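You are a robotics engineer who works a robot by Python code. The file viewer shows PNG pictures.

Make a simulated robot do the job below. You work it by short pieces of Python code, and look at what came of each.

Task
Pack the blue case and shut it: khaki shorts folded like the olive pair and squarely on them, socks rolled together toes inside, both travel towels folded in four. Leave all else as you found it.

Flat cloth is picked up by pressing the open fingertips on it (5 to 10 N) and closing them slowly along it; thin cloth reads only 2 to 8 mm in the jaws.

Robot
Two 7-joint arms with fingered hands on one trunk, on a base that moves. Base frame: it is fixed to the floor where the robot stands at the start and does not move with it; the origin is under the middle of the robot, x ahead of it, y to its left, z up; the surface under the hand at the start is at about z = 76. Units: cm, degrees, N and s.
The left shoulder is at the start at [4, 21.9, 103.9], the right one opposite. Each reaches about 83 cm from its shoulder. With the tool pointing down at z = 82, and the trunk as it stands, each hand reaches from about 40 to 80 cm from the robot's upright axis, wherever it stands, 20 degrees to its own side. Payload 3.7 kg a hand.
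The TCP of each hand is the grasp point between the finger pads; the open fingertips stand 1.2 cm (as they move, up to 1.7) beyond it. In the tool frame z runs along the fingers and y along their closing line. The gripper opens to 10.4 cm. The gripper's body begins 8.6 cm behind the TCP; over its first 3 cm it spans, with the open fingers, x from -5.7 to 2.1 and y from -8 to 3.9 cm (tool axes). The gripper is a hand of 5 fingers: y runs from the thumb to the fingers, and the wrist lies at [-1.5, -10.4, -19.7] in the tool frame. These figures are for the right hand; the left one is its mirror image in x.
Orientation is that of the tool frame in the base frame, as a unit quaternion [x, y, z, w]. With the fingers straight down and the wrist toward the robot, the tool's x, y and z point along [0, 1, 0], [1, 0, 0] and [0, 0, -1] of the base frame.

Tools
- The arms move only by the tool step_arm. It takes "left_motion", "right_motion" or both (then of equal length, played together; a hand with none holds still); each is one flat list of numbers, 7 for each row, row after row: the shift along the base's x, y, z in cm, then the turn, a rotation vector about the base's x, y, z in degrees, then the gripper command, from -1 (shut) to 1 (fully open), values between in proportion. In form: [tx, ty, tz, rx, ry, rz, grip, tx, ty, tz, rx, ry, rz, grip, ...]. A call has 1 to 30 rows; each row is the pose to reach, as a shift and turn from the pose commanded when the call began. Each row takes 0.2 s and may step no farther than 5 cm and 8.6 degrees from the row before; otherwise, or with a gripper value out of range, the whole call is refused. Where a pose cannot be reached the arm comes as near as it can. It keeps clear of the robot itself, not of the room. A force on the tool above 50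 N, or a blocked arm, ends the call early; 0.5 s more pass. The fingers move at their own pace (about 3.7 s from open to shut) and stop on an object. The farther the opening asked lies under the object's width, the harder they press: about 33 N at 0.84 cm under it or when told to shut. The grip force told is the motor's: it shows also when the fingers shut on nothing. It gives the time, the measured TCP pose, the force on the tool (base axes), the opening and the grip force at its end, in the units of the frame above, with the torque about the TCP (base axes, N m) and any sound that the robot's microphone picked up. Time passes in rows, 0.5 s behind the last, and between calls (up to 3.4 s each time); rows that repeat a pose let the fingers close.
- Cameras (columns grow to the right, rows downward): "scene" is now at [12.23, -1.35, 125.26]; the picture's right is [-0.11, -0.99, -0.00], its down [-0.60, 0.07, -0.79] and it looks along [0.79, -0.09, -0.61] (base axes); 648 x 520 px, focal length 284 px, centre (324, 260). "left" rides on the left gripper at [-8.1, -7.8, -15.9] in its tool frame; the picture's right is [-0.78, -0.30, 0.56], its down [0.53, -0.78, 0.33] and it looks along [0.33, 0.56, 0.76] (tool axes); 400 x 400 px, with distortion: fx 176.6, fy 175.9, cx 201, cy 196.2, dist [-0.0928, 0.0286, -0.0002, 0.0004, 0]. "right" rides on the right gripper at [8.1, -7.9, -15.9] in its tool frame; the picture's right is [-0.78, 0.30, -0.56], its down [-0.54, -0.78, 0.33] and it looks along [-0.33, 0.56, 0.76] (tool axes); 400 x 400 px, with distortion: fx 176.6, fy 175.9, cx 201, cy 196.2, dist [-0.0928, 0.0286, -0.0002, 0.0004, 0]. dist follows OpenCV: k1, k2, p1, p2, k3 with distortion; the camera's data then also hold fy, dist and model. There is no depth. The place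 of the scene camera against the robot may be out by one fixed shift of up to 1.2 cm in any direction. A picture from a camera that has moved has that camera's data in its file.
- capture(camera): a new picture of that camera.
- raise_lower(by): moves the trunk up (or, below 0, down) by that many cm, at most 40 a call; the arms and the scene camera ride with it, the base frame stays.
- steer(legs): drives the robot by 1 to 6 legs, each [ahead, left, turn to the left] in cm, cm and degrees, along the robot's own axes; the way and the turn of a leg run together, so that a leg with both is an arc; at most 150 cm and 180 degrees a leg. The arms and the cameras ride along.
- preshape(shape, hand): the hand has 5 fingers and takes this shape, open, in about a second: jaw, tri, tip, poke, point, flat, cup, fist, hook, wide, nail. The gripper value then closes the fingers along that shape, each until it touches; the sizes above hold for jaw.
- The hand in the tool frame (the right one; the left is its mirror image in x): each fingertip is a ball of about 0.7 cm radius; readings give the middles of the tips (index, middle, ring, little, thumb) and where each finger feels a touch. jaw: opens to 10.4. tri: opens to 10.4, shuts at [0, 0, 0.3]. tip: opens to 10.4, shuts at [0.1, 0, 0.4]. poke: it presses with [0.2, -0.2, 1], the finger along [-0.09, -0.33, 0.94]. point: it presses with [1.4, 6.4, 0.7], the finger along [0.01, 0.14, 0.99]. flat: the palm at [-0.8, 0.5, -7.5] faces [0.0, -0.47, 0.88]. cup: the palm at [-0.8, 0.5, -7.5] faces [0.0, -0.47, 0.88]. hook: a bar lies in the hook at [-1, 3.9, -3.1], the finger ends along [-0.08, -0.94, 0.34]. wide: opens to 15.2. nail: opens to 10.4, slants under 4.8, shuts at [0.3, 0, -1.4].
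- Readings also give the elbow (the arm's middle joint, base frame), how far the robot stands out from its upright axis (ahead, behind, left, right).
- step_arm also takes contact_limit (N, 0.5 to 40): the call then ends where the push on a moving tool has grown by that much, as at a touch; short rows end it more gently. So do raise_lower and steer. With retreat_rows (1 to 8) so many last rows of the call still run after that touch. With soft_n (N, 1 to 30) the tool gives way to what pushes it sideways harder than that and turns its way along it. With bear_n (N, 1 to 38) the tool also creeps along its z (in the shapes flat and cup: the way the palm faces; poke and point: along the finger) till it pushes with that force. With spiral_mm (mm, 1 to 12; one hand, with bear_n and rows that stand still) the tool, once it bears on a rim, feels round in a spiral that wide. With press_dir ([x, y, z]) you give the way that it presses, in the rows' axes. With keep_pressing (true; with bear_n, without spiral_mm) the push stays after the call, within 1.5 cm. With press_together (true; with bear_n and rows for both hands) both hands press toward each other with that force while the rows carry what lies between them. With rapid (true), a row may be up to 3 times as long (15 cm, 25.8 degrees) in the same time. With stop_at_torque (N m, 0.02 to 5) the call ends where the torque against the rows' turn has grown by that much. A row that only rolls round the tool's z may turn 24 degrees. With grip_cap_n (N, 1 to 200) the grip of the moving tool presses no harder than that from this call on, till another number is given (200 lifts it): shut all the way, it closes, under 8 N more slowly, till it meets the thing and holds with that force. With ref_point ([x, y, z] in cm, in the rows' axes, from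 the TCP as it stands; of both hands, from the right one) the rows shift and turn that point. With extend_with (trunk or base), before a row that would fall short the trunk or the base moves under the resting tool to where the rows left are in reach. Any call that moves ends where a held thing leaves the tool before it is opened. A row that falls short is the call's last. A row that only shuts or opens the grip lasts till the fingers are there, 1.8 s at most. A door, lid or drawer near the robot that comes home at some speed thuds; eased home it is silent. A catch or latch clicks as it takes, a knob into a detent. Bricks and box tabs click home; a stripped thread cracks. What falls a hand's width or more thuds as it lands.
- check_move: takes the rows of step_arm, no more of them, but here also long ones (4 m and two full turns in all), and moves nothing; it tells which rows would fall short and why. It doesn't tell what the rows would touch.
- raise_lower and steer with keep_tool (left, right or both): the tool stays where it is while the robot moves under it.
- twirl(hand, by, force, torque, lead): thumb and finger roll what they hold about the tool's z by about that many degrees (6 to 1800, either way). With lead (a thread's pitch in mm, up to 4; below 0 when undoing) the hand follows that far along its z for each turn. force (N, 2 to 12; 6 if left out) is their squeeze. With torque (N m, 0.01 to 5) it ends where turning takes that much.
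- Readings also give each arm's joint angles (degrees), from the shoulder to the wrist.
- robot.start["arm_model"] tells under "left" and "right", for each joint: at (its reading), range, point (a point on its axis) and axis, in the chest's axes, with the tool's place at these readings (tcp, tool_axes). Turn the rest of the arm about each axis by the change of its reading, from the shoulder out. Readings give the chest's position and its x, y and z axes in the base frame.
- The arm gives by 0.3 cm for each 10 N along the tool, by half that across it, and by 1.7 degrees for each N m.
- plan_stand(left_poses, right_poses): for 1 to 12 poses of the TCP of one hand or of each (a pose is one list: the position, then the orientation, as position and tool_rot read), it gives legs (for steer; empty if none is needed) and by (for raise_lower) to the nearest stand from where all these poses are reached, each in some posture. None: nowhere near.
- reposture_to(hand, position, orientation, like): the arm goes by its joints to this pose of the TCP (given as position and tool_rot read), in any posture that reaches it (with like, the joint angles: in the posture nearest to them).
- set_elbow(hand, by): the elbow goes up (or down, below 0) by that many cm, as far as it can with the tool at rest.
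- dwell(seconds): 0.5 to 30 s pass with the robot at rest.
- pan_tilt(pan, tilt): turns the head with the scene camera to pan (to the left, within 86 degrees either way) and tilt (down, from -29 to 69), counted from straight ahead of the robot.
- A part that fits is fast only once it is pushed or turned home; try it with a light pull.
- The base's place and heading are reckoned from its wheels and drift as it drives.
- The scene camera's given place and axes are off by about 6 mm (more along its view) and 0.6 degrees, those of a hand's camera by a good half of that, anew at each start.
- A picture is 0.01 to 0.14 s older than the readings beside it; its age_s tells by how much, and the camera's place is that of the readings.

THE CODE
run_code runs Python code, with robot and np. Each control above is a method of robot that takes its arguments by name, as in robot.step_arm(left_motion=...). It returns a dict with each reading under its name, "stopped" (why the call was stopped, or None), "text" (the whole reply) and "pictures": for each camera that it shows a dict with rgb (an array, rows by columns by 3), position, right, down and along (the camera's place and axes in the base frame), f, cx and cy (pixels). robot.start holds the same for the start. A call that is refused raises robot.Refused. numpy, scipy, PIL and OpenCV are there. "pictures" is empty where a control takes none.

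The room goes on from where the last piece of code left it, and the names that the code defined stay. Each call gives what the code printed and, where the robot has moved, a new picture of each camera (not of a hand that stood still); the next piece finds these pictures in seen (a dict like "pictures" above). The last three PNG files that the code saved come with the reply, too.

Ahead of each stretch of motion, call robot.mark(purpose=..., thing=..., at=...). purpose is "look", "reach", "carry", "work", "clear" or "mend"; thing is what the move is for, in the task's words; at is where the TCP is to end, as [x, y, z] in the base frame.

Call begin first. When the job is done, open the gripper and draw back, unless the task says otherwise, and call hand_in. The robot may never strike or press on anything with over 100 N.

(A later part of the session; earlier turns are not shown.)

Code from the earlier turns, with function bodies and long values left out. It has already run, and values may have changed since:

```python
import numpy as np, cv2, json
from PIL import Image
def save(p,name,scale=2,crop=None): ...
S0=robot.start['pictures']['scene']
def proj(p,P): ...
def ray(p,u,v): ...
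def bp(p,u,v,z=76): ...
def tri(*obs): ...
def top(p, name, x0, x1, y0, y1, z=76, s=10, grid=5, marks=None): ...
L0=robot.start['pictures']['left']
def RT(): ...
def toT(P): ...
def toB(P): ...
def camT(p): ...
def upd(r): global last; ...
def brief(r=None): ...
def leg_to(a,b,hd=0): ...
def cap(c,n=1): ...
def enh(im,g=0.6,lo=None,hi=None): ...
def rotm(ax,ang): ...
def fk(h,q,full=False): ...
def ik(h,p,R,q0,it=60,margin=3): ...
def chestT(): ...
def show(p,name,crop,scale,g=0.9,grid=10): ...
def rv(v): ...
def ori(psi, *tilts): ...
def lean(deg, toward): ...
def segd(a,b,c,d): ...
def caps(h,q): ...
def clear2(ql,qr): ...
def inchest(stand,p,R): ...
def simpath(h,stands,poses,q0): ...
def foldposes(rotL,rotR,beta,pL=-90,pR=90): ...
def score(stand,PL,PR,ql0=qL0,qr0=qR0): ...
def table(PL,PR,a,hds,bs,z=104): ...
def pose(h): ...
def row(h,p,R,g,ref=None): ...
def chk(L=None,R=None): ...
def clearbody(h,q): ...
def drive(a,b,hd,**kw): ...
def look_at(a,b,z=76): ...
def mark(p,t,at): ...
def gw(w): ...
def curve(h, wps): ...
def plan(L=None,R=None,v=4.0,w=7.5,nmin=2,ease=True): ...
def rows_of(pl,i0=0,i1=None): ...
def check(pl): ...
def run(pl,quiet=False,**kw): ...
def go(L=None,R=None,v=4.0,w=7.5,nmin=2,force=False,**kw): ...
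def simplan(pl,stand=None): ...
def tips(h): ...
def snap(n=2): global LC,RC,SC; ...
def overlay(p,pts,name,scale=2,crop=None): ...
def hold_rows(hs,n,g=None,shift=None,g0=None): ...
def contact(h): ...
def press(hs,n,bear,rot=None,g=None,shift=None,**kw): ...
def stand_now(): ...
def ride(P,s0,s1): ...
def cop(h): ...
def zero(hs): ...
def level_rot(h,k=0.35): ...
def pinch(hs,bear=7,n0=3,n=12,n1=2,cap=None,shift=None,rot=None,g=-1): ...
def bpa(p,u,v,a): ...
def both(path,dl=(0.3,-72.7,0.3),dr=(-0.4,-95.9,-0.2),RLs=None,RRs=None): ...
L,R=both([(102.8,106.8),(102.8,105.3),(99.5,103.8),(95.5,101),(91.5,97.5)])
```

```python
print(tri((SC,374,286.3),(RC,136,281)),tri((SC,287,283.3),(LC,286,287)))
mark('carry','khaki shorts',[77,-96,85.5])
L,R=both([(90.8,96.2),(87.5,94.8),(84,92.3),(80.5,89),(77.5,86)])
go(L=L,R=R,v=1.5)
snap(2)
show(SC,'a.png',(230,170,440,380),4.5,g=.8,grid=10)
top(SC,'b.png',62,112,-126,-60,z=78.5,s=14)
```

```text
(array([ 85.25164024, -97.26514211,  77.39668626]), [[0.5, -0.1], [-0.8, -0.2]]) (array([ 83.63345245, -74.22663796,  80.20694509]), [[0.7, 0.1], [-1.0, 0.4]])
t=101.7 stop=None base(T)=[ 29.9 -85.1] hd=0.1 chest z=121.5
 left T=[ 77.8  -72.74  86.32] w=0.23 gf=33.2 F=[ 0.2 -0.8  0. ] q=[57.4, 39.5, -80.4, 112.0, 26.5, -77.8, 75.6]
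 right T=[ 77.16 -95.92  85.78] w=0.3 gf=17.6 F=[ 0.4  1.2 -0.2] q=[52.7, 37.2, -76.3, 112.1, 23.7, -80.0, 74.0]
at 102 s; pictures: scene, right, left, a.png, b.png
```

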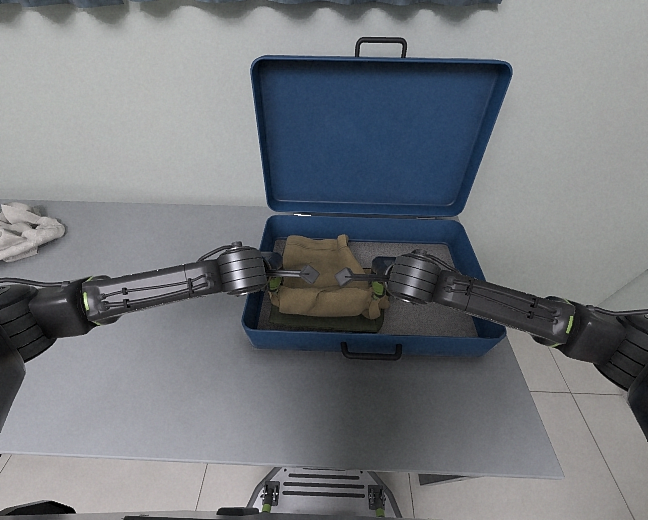

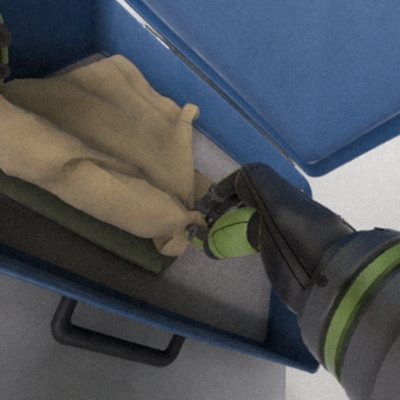

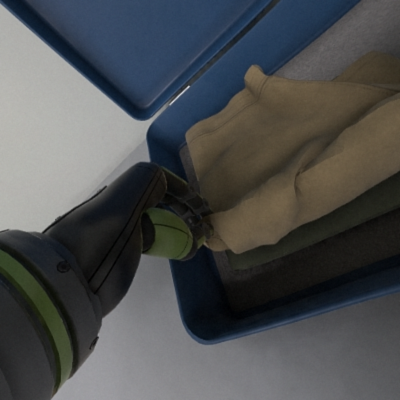

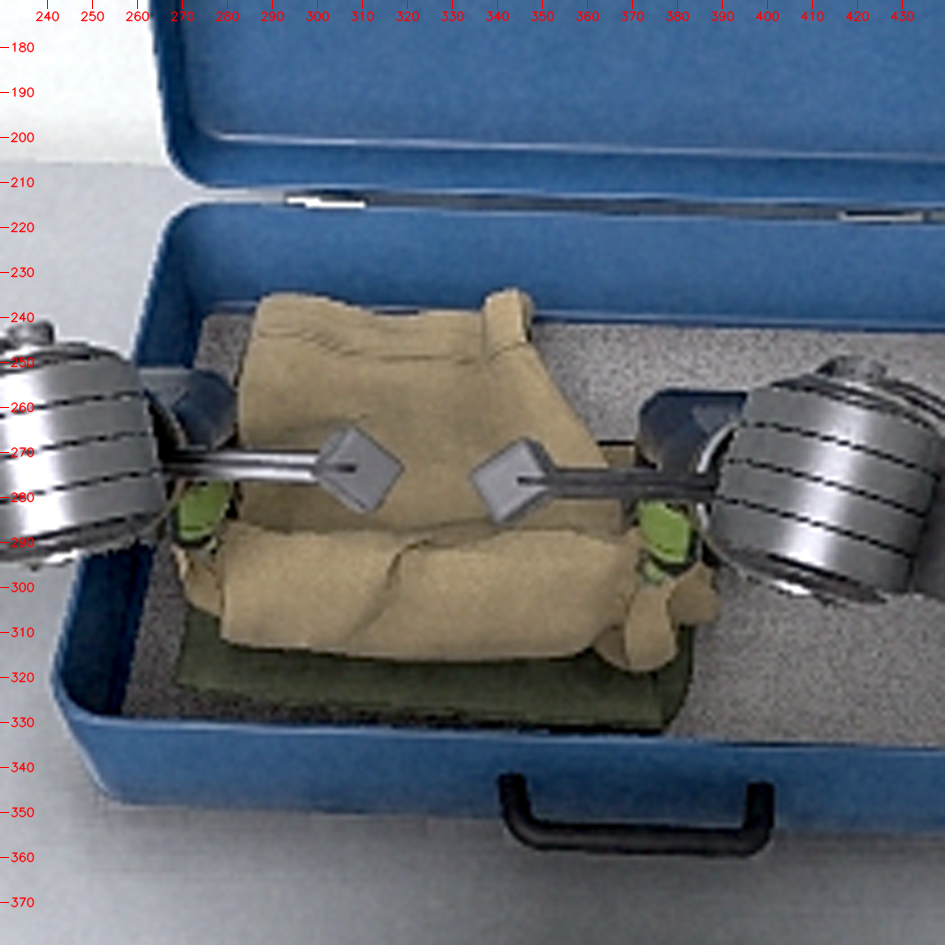

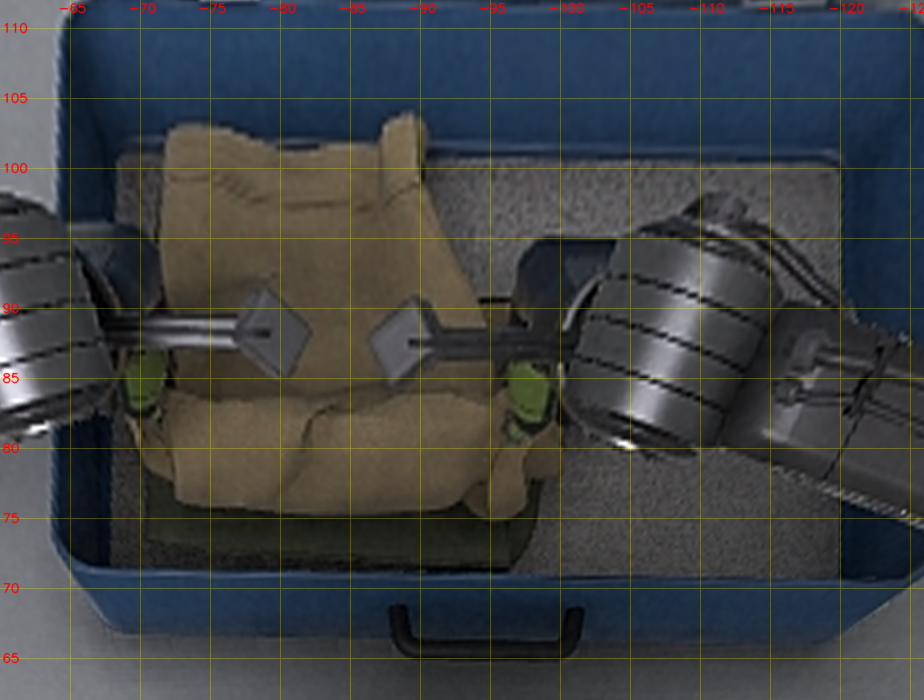

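```python
mark('carry','khaki shorts',[73.3,-96,82])
RLa=ori(0,lean(9,-90));RRa=ori(0,lean(8,-90))
go(L=[([75,-72.9,84.3],RLa,-1,1),([73.8,-72.9,82.6],RLa,-1,2)],R=[([74.4,-96,83.8],RRa,-1,1),([73.1,-96,82],RRa,-1,2)],v=1.0,contact_limit=5)
snap(2)
top(SC,'b.png',62,112,-126,-60,z=78.5,s=14)
```

```text
t=105.3 stop=None base(T)=[ 29.9 -85.1] hd=0.1 chest z=121.5
 left T=[ 73.87 -72.86  82.55] w=0.23 gf=32.9 F=[ 0.6 -1.4  0.3] q=[53.7, 35.5, -86.2, 113.5, 18.1, -86.9, 77.9]
 right T=[ 73.06 -96.02  82.01] w=0.3 gf=17.8 F=[0.6 0.8 0.1] q=[44.4, 43.2, -77.5, 116.7, 17.2, -69.8, 80.6]
at 107 s; pictures: scene, right, left, b.png
```

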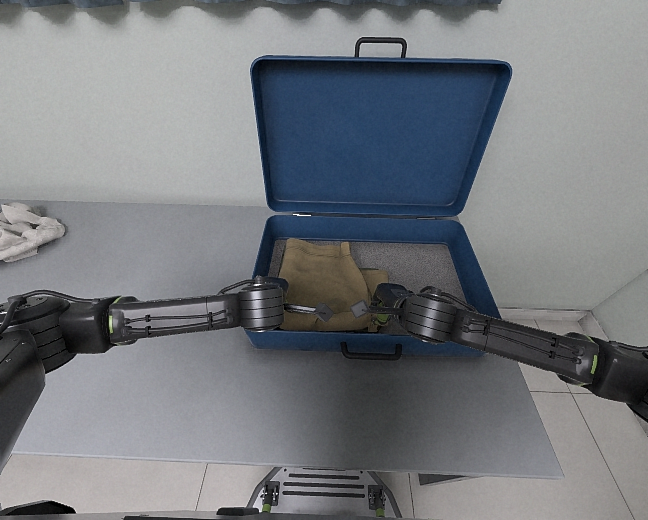

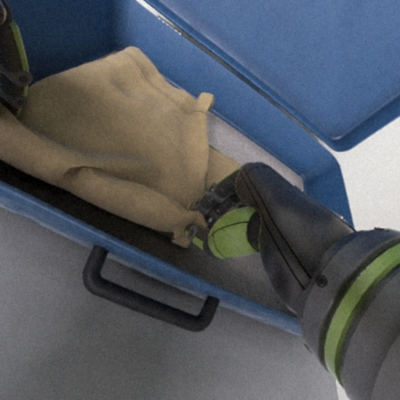

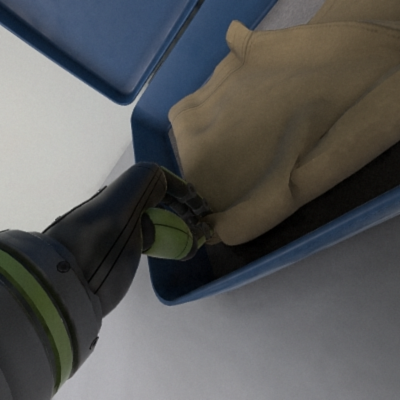

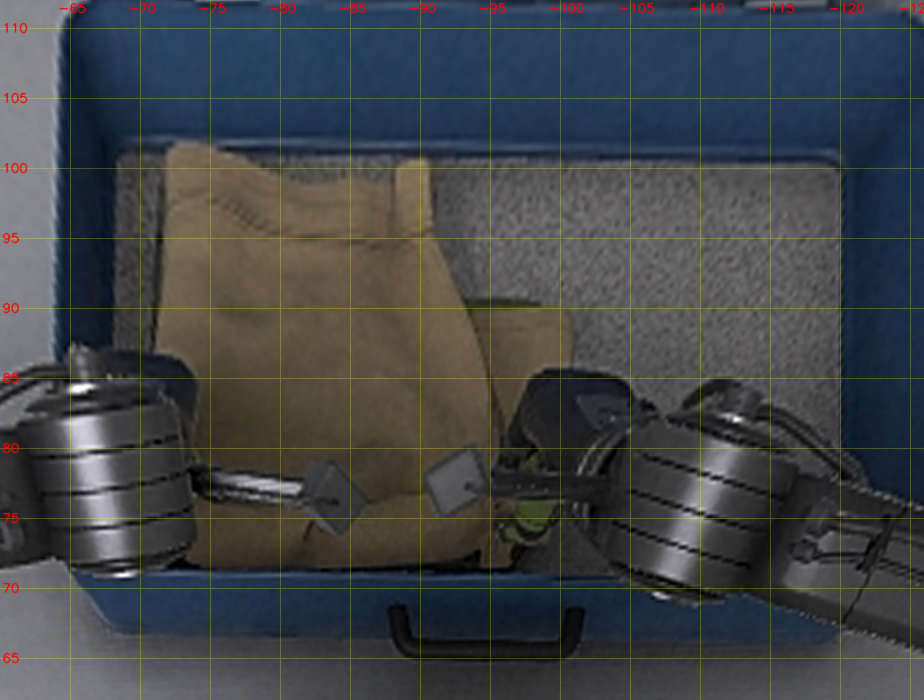

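```python
mark('clear','khaki shorts',[70,-100,98])
go(L=[([74,-72.9,82.7],None,gw(2.8),1),([74,-72.9,85],None,None,1.25),([74,-72.5,89],None,None,1.45)],R=[([73.2,-96,82.1],None,gw(2.8),1),([73.2,-96.3,84.5],None,None,1.25),([73.2,-97,89],None,None,1.45)],v=2,nmin=11,quiet=True)
go(L=[([72,-66,97],ori(0),gw(4)),([72,-60,101],ori(-10),gw(5))],R=[([70,-103,97],ori(0),gw(4)),([68,-108,101],ori(10),gw(5))])
snap(4)
top(SC,'b.png',62,112,-126,-60,z=78.5,s=14)
show(SC,'a.png',(230,200,440,370),5,g=.8,grid=0)
```

```text
t=112.8 stop=None base(T)=[ 29.9 -85.1] hd=0.1 chest z=121.5
 left T=[ 72.16 -59.94 101.05] w=4.9 gf=0.1 F=[ 0.2 -0.2 -0.2] q=[66.0, 72.9, -64.8, 131.6, 58.5, -71.1, 50.2]
 right T=[  68.13 -107.96  101.03] w=4.83 gf=0.0 F=[ 0.3 -0.1  0.1] q=[61.6, 73.5, -60.8, 140.5, 56.0, -75.4, 56.6]
at 113 s; pictures: scene, right, left, b.png, a.png
```

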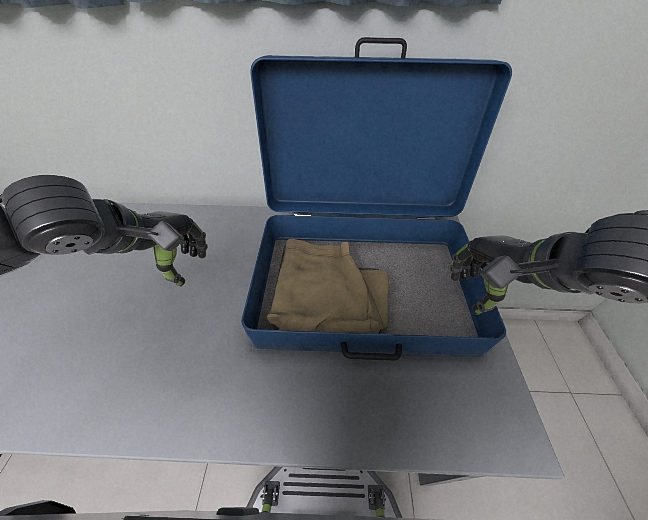

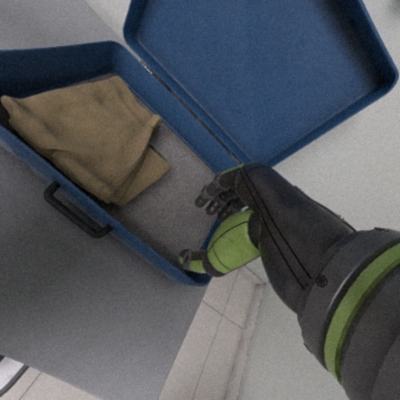

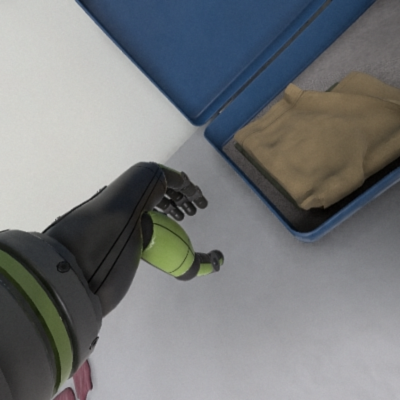

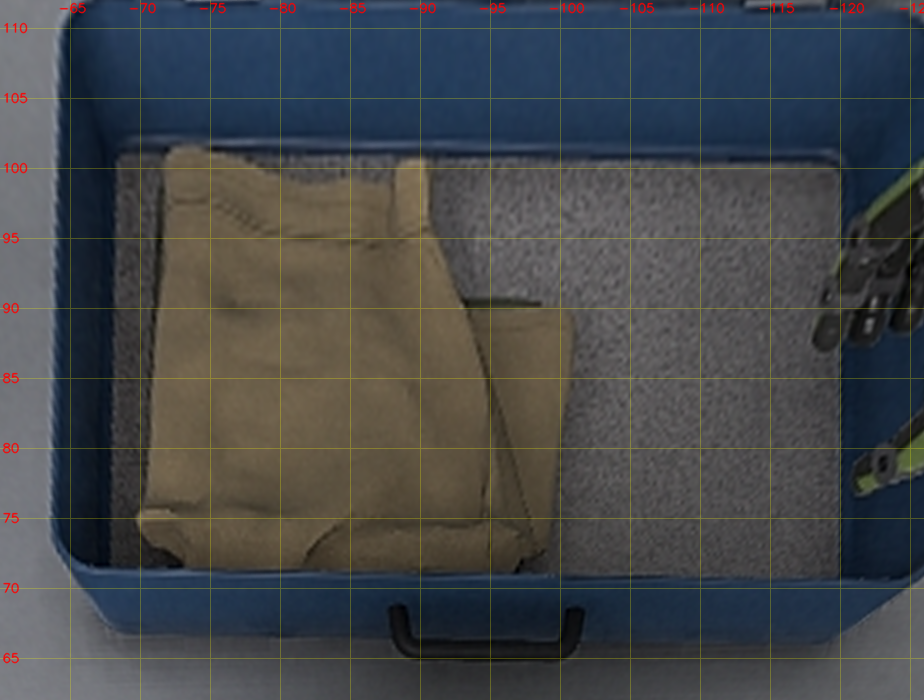

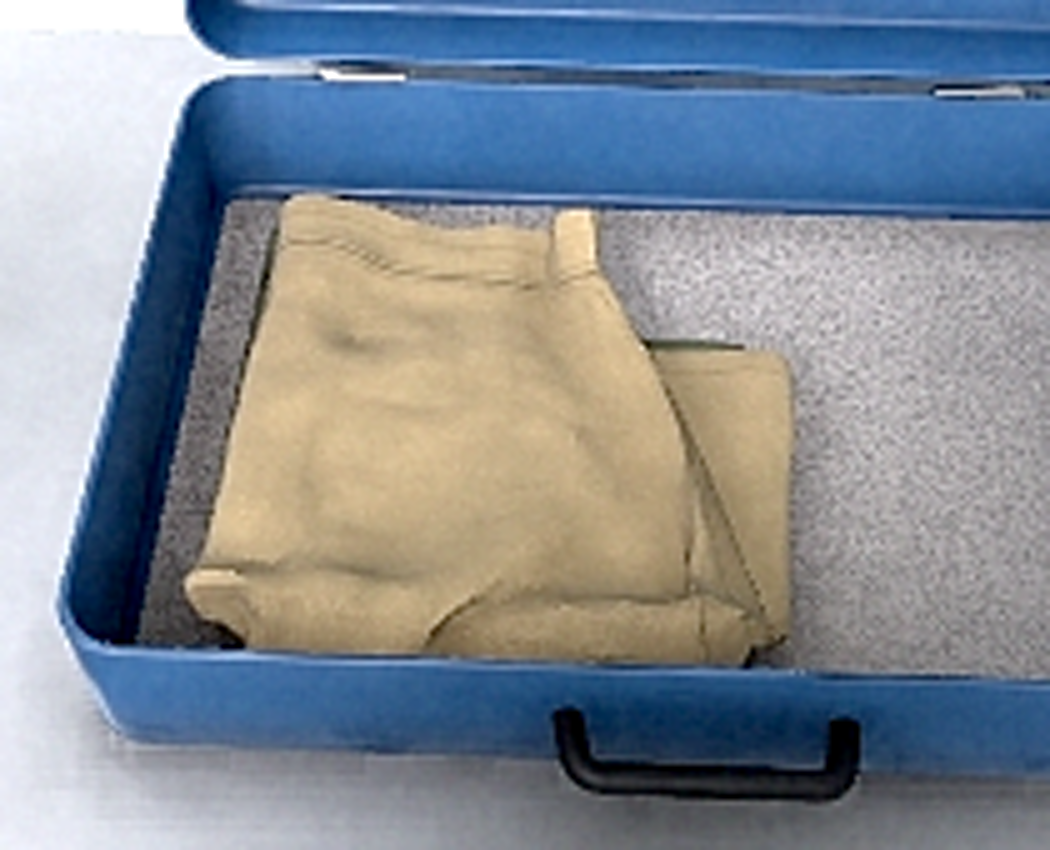

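```python
print(bp(camT(S0),133,279,0),bp(camT(S0),0,415,0),bp(camT(L0),216,347,0),bp(camT(L0),143,337,0))
mark('reach','socks',[62,45,92])
drive(20,19,0)
upd(robot.raise_lower(by=-9));brief()
snap(4)
top(SC,'a.png',42,122,-12,58,z=76.2,s=13)
show(SC,'b.png',(130,140,440,400),3.6,g=.7,grid=0)
```

```text
[128.84197218 154.64351215   0.        ] [ 41.21802877 147.98130438   0.        ] [10.236959   77.17178631  0.        ] [  7.84444044 144.12932478   0.        ]
t=119.0 stop=None base(T)=[20.  18.8] hd=0.1 chest z=121.5
 left T=[ 62.21  43.91 101.  ] w=4.9 gf=0.1 F=[ 0.1 -0.1 -0.3] q=[66.0, 72.9, -64.8, 131.7, 58.3, -71.1, 50.4]
 right T=[ 58.32  -4.07 101.05] w=4.83 gf=0.1 F=[ 0.2 -0.  -0.1] q=[61.6, 73.5, -60.8, 140.5, 56.0, -75.5, 56.7]
t=120.6 stop=None base(T)=[20.  18.8] hd=0.1 chest z=112.4
 left T=[62.15 43.89 92.04] w=4.9 gf=0.1 F=[ 0.1  0.1 -0.2] q=[66.5, 72.9, -65.3, 131.7, 58.4, -71.1, 50.4]
 right T=[58.26 -4.11 92.09] w=4.83 gf=0.0 F=[0.3 0.2 0.1] q=[61.9, 73.5, -60.8, 140.5, 56.2, -75.6, 56.7]
at 121 s; pictures: scene, right, left, a.png, b.png
```

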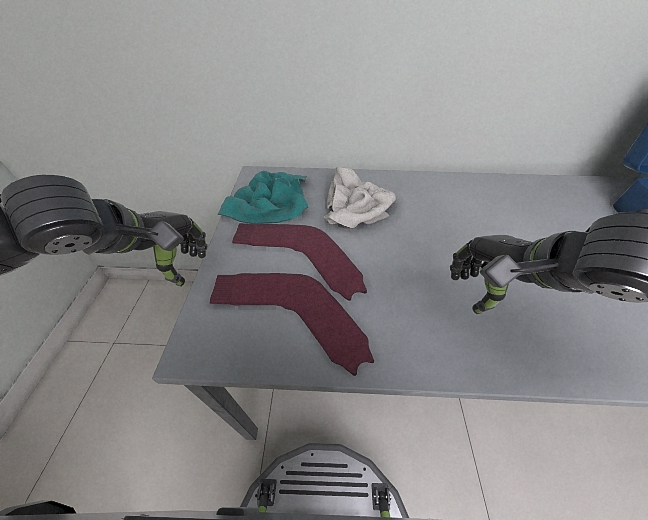

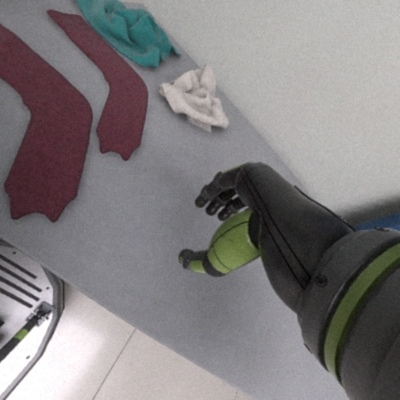

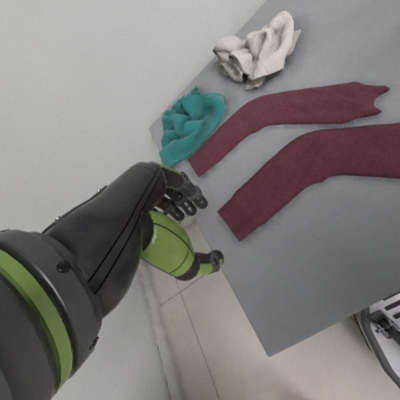

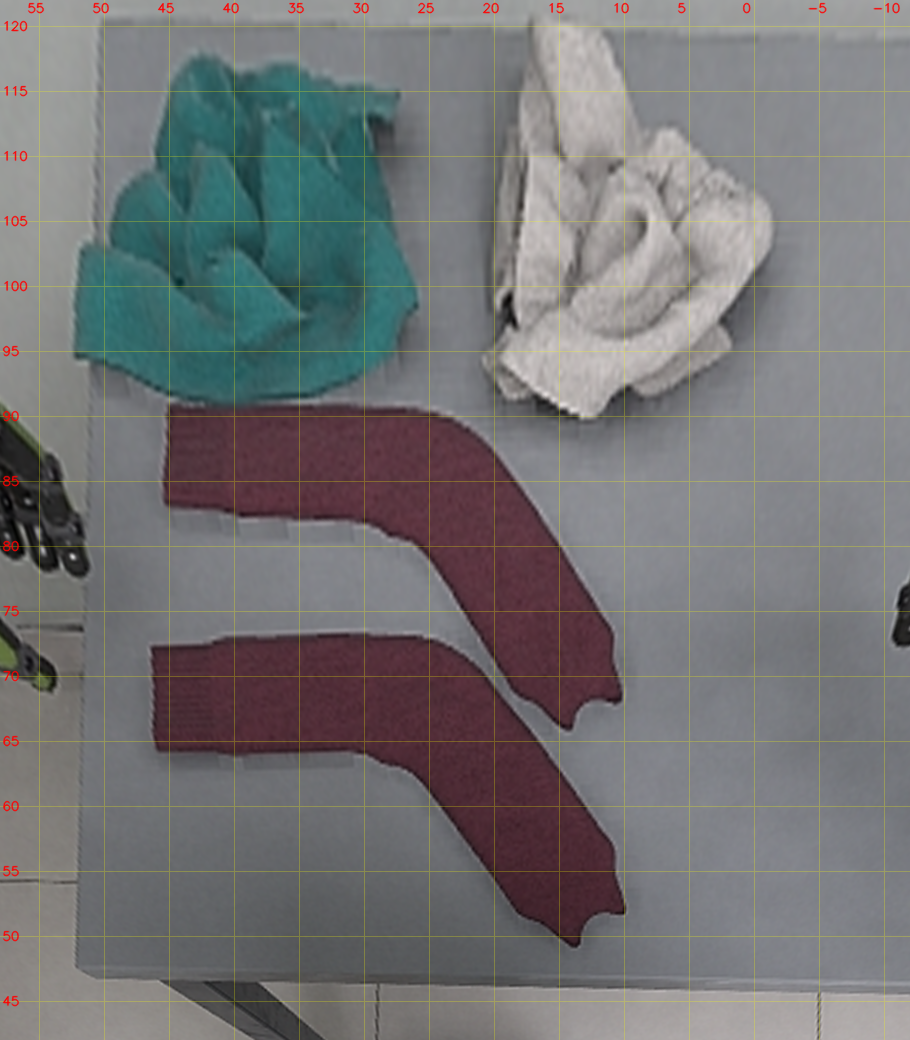

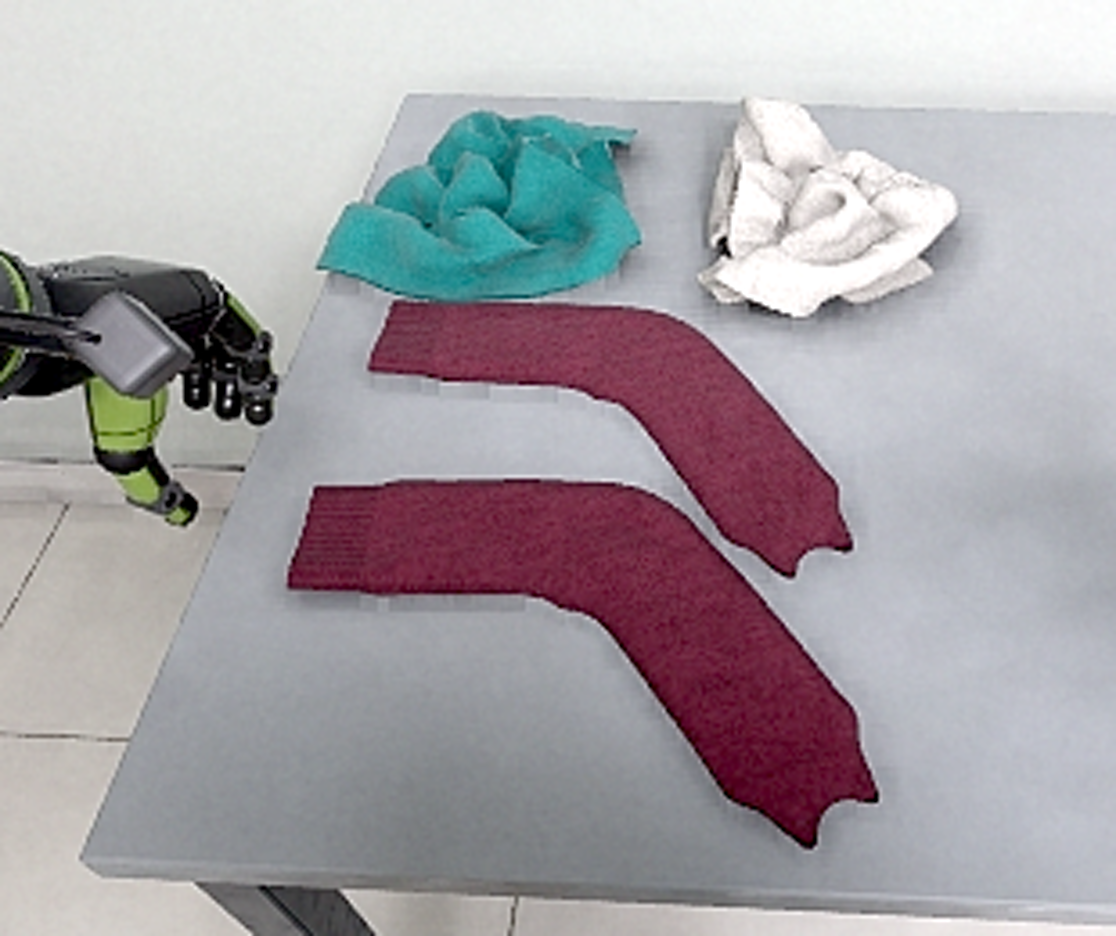

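```python
mark('reach','socks',[87,42,77.8])
RLs=ori(-3);RRs=ori(33)
go(L=[([78,43,87],ori(-5),gw(4.2)),([87,42,81],RLs,gw(4.2))],R=[([66,9,87],ori(25),gw(4.2)),([71.7,15,81],RRs,gw(4.2))])
snap(2)
a=top(LC,None,76,98,30,52,z=76.2,s=25,marks=tips('left'));b=top(RC,None,60,82,4,26,z=76.2,s=25,marks=tips('right'))
Image.fromarray(np.hstack([a,b])).save('a.png')
```

```text
t=122.7 stop=None base(T)=[20.  18.8] hd=0.1 chest z=112.5
 left T=[87.03 42.08 80.96] w=4.14 gf=0.0 F=[-0.1 -0.3  0. ] q=[67.2, 32.9, -69.6, 64.3, 51.8, -55.3, 30.9]
 right T=[71.76 15.07 80.94] w=4.33 gf=0.1 F=[ 0.2 -0.3  0.2] q=[61.3, 30.4, -73.7, 99.1, 45.3, -63.0, 35.2]
at 123 s; pictures: scene, right, left, a.png
```

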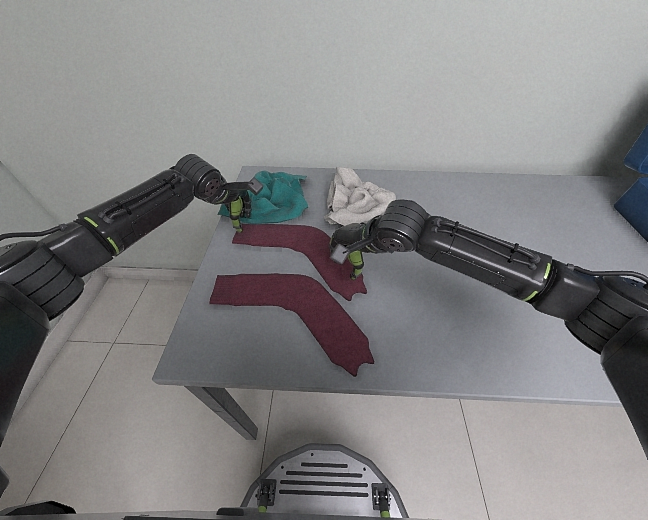

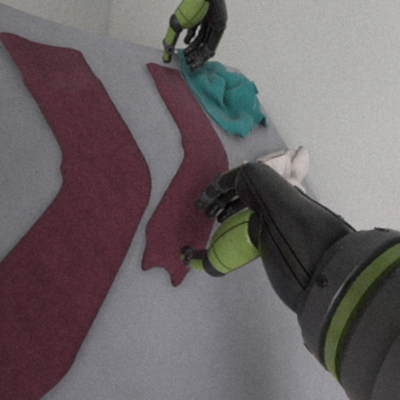

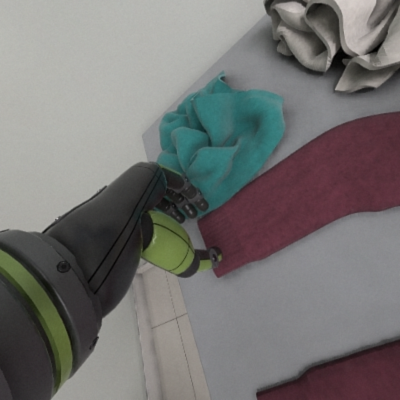

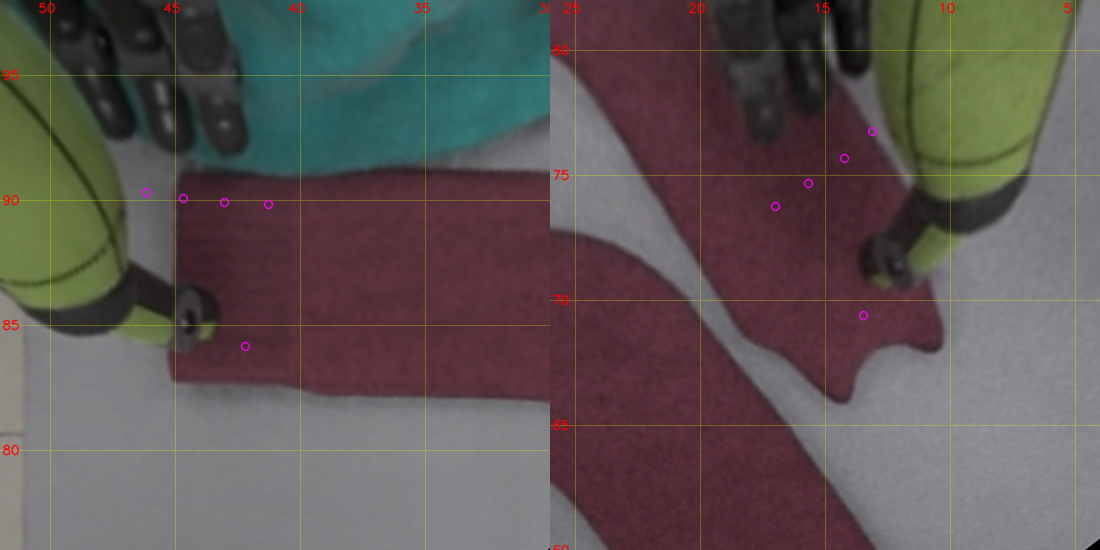

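```python
zero(['left','right'])
go(L=[([86.7,41.8,77.9],None,None)],R=[([71.7,15.1,77.6],None,None)],v=1.6,quiet=True)
r=press(['left','right'],5,7)
print(cop('left'),cop('right'))
```

```text
t=125.4 stop=None base(T)=[20.  18.8] hd=0.1 chest z=112.5
 left T=[86.79 41.76 77.77] w=4.1 gf=0.0 F=[-2.  0.  8.] q=[64.1, 31.3, -69.8, 61.5, 49.5, -51.2, 31.4]
 right T=[71.69 15.08 76.93] w=4.14 gf=0.1 F=[-0.6 -0.6  9.5] q=[57.1, 29.3, -74.9, 95.2, 41.5, -58.3, 34.6]
left F=[-2.  0.  8.] centre(a,b)=(0.6,0.2) []
right F=[-0.6 -0.6  9.5] centre(a,b)=(-2.1,-1.9) []
(np.float64(0.7282718280057047), np.float64(8.01587330155673)) (np.float64(-2.657820509237365), np.float64(9.302522553140445))
at 126 s; pictures: scene, right, left
```

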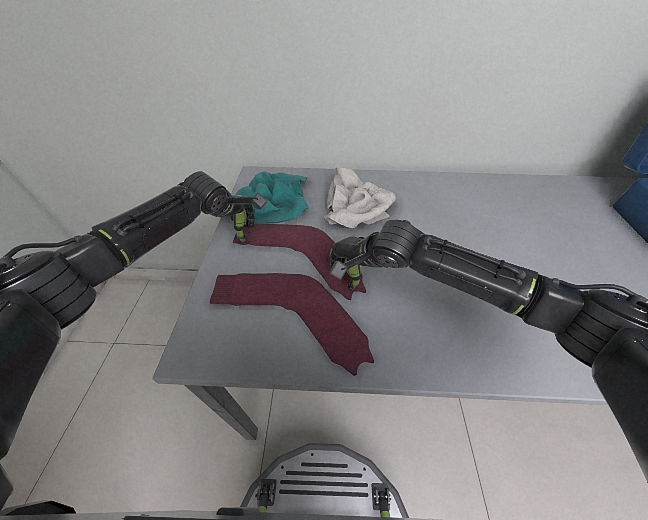

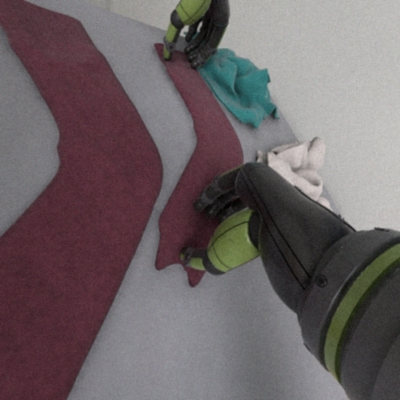

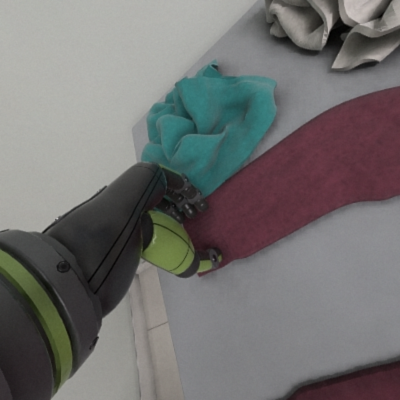

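```python
mark('work','socks',[86.8,41.8,77.8])
pinch(['left','right'],bear=7,n0=2,n=11,cap=20,rot={'right':level_rot('right',.5),'left':level_rot('left',.3)})
mark('carry','socks',[84,42,82.5])
go(L=[([86.5,41.8,80.5],None,-1),([84,41.9,83],None,-1)],R=[([71.5,15.1,79.7],None,-1),([69,15.1,82.2],None,-1)],v=1.3)
snap(2)
top(SC,'a.png',42,105,0,58,z=76.2,s=13)
```

```text
t=130.9 stop=None base(T)=[20.  18.8] hd=0.1 chest z=112.5
 left T=[86.82 41.83 77.72] w=0.68 gf=19.8 F=[-0.4  0.9  6.1] q=[64.0, 31.4, -69.6, 61.7, 49.3, -51.2, 31.6]
 right T=[71.81 15.12 76.75] w=1.1 gf=20.2 F=[ 1.2 -0.6  7.9] q=[57.5, 28.9, -75.0, 94.5, 42.3, -59.0, 34.1]
left [[-0.72, 0.95, 0.34], [1.12, 0.86, 0.22], [2.77, 0.63, 0.03], [4.3, 0.86, -1.17], [-0.03, -0.18, -0.03]] [1.3 6.1]
right [[0.61, 1.09, 0.3], [-1.0, 1.18, 0.22], [-2.78, 0.86, -0.02], [-4.16, 1.04, -1.14], [0.11, -0.33, 0.02]] [1.2 7.7]
t=133.5 stop=None base(T)=[20.  18.8] hd=0.1 chest z=112.5
 left T=[83.87 41.79 82.57] w=0.61 gf=20.1 F=[-0.1 -0.3 -0.2] q=[65.5, 38.1, -67.9, 76.6, 49.0, -60.3, 36.6]
 right T=[68.86 15.06 81.75] w=0.42 gf=20.2 F=[ 0.2  0.4 -0.2] q=[60.1, 31.8, -72.6, 105.6, 44.3, -67.9, 38.3]
  ! left off by 0.5 cm 0.5 deg
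  ! right off by 0.5 cm 0.5 deg
at 134 s; pictures: scene, right, left, a.png
```

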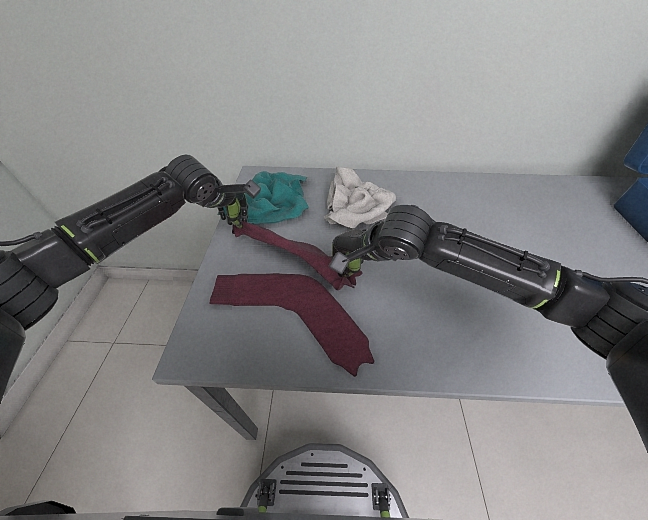

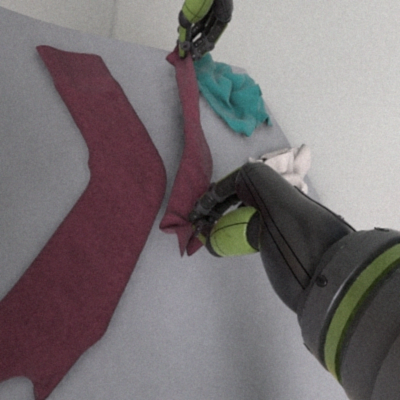

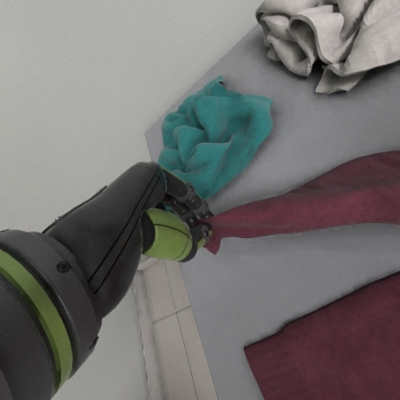

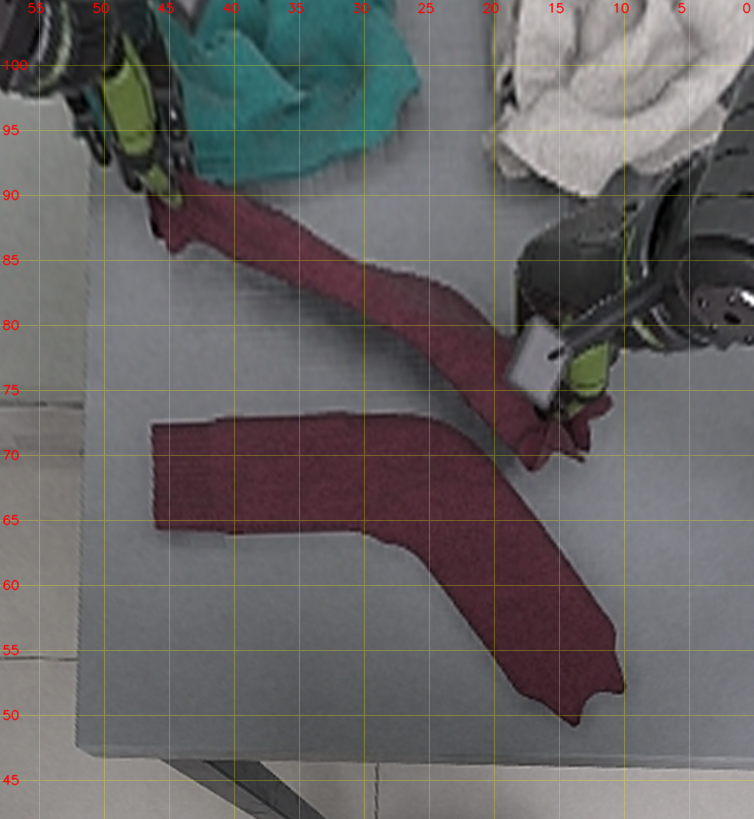

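```python
mark('carry','socks',[68.3,42.7,79])
go(L=[([72,42.4,82.8],ori(-4),-1,4),([70,42.6,80.8],None,-1,5),([68.4,42.7,79.2],ori(-5),-1,6)],R=[([58.5,14.8,82],ori(35),-1,4),([56.6,14.9,80],None,-1,5),([55,15,78.4],ori(36),-1,6)],v=1.6)
snap(2)
top(SC,'a.png',42,85,0,58,z=76.6,s=16)
```

```text
t=136.4 stop=None base(T)=[20.  18.8] hd=0.1 chest z=112.5
 left T=[68.42 42.59 79.17] w=0.61 gf=20.4 F=[-0.  -0.3 -0.3] q=[51.1, 58.6, -68.9, 113.8, 36.9, -62.2, 56.0]
 right T=[54.97 15.03 78.38] w=0.42 gf=19.6 F=[0.4 0.2 0. ] q=[48.1, 38.5, -78.9, 130.2, 26.5, -74.2, 52.3]
at 137 s; pictures: scene, right, left, a.png
```

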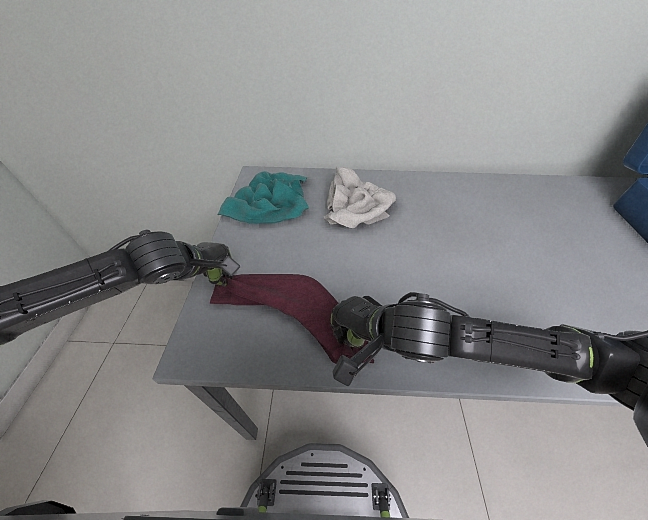

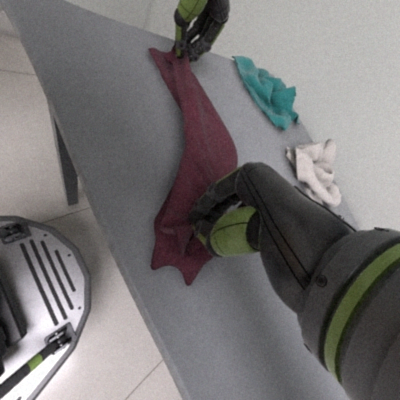

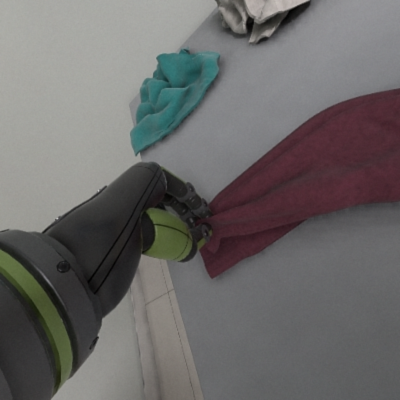

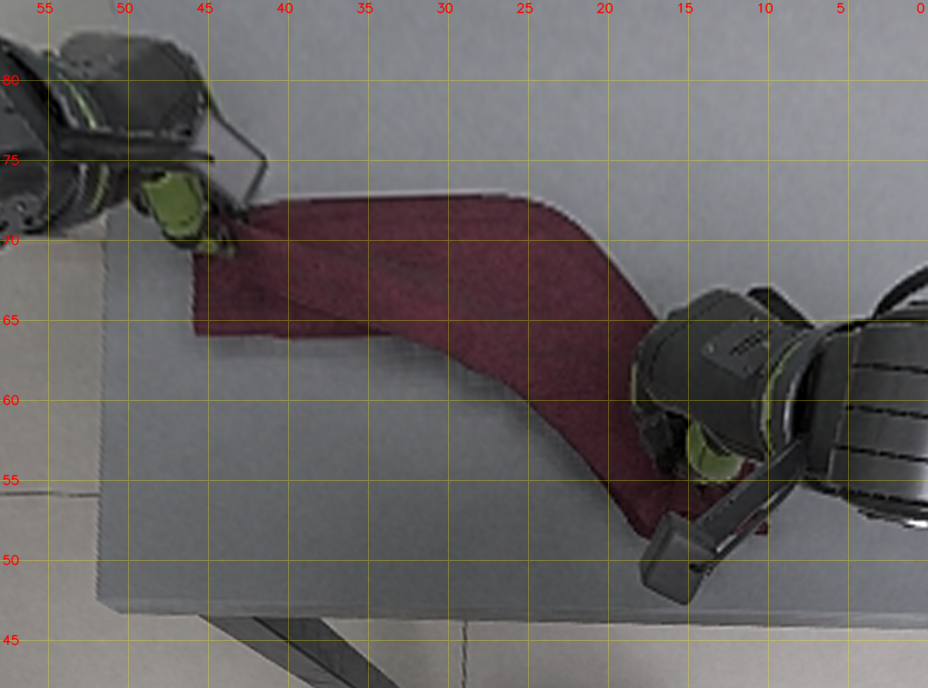

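```python
mark('clear','socks',[66,48,90])
go(L=[([68.4,42.7,78.4],None,-1,.5),([68.4,42.7,78.4],None,gw(5.2),3)],R=[([55,15,77.55],None,-1,.5),([55,15,77.55],None,gw(4.6),3)],v=1,nmin=12)
go(L=[([68.4,43,82],None,None),([66,49,90],None,None)],R=[([55,14.5,81.5],None,None),([56,2,89],ori(45),None)])
snap(5)
def redenh(im):
    f=im.astype(float);m=(f[...,0]>f[...,1]*1.35)
    g=cv2.GaussianBlur(f[...,0],(0,0),1.0);lo,hi=np.percentile(g[m],[.5,99.5])
    o=(f*0.9).astype(np.uint8);v=np.clip((g-lo)/(hi-lo),0,1)*255
    o[m]=np.stack([v,v*.7,v*.6],-1)[m].astype(np.uint8);return o
Image.fromarray(redenh(top(SC,None,42,80,0,52,z=76.8,s=20))).save('a.png')
Image.fromarray(np.hstack([redenh(show(LC,None,(150,60,400,330),2.5,g=None,grid=0)),redenh(show(RC,None,(30,0,280,270),2.5,g=None,grid=0))])).save('b.png')
```

```text
t=141.3 stop=None base(T)=[20.  18.8] hd=0.1 chest z=112.5
 left T=[68.38 42.72 78.45] w=5.09 gf=0.1 F=[-0.3 -0.2  0.1] q=[50.3, 58.5, -69.1, 113.1, 36.0, -61.3, 56.2]
 right T=[55.03 14.98 77.6 ] w=4.37 gf=0.1 F=[ 0.1 -0.1  0. ] q=[47.2, 38.7, -79.3, 129.3, 25.4, -73.0, 52.0]
t=143.0 stop=None base(T)=[20.  18.8] hd=0.1 chest z=112.5
 left T=[65.97 48.94 89.97] w=5.09 gf=0.0 F=[-0.1 -0.3 -0.1] q=[60.7, 74.1, -62.4, 121.6, 57.4, -65.6, 45.5]
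 right T=[55.93  1.93 89.06] w=4.41 gf=0.0 F=[ 0.1  0.3 -0.4] q=[59.5, 69.8, -65.2, 137.4, 66.4, -60.0, 23.0]
at 143 s; pictures: scene, right, left, a.png, b.png
```

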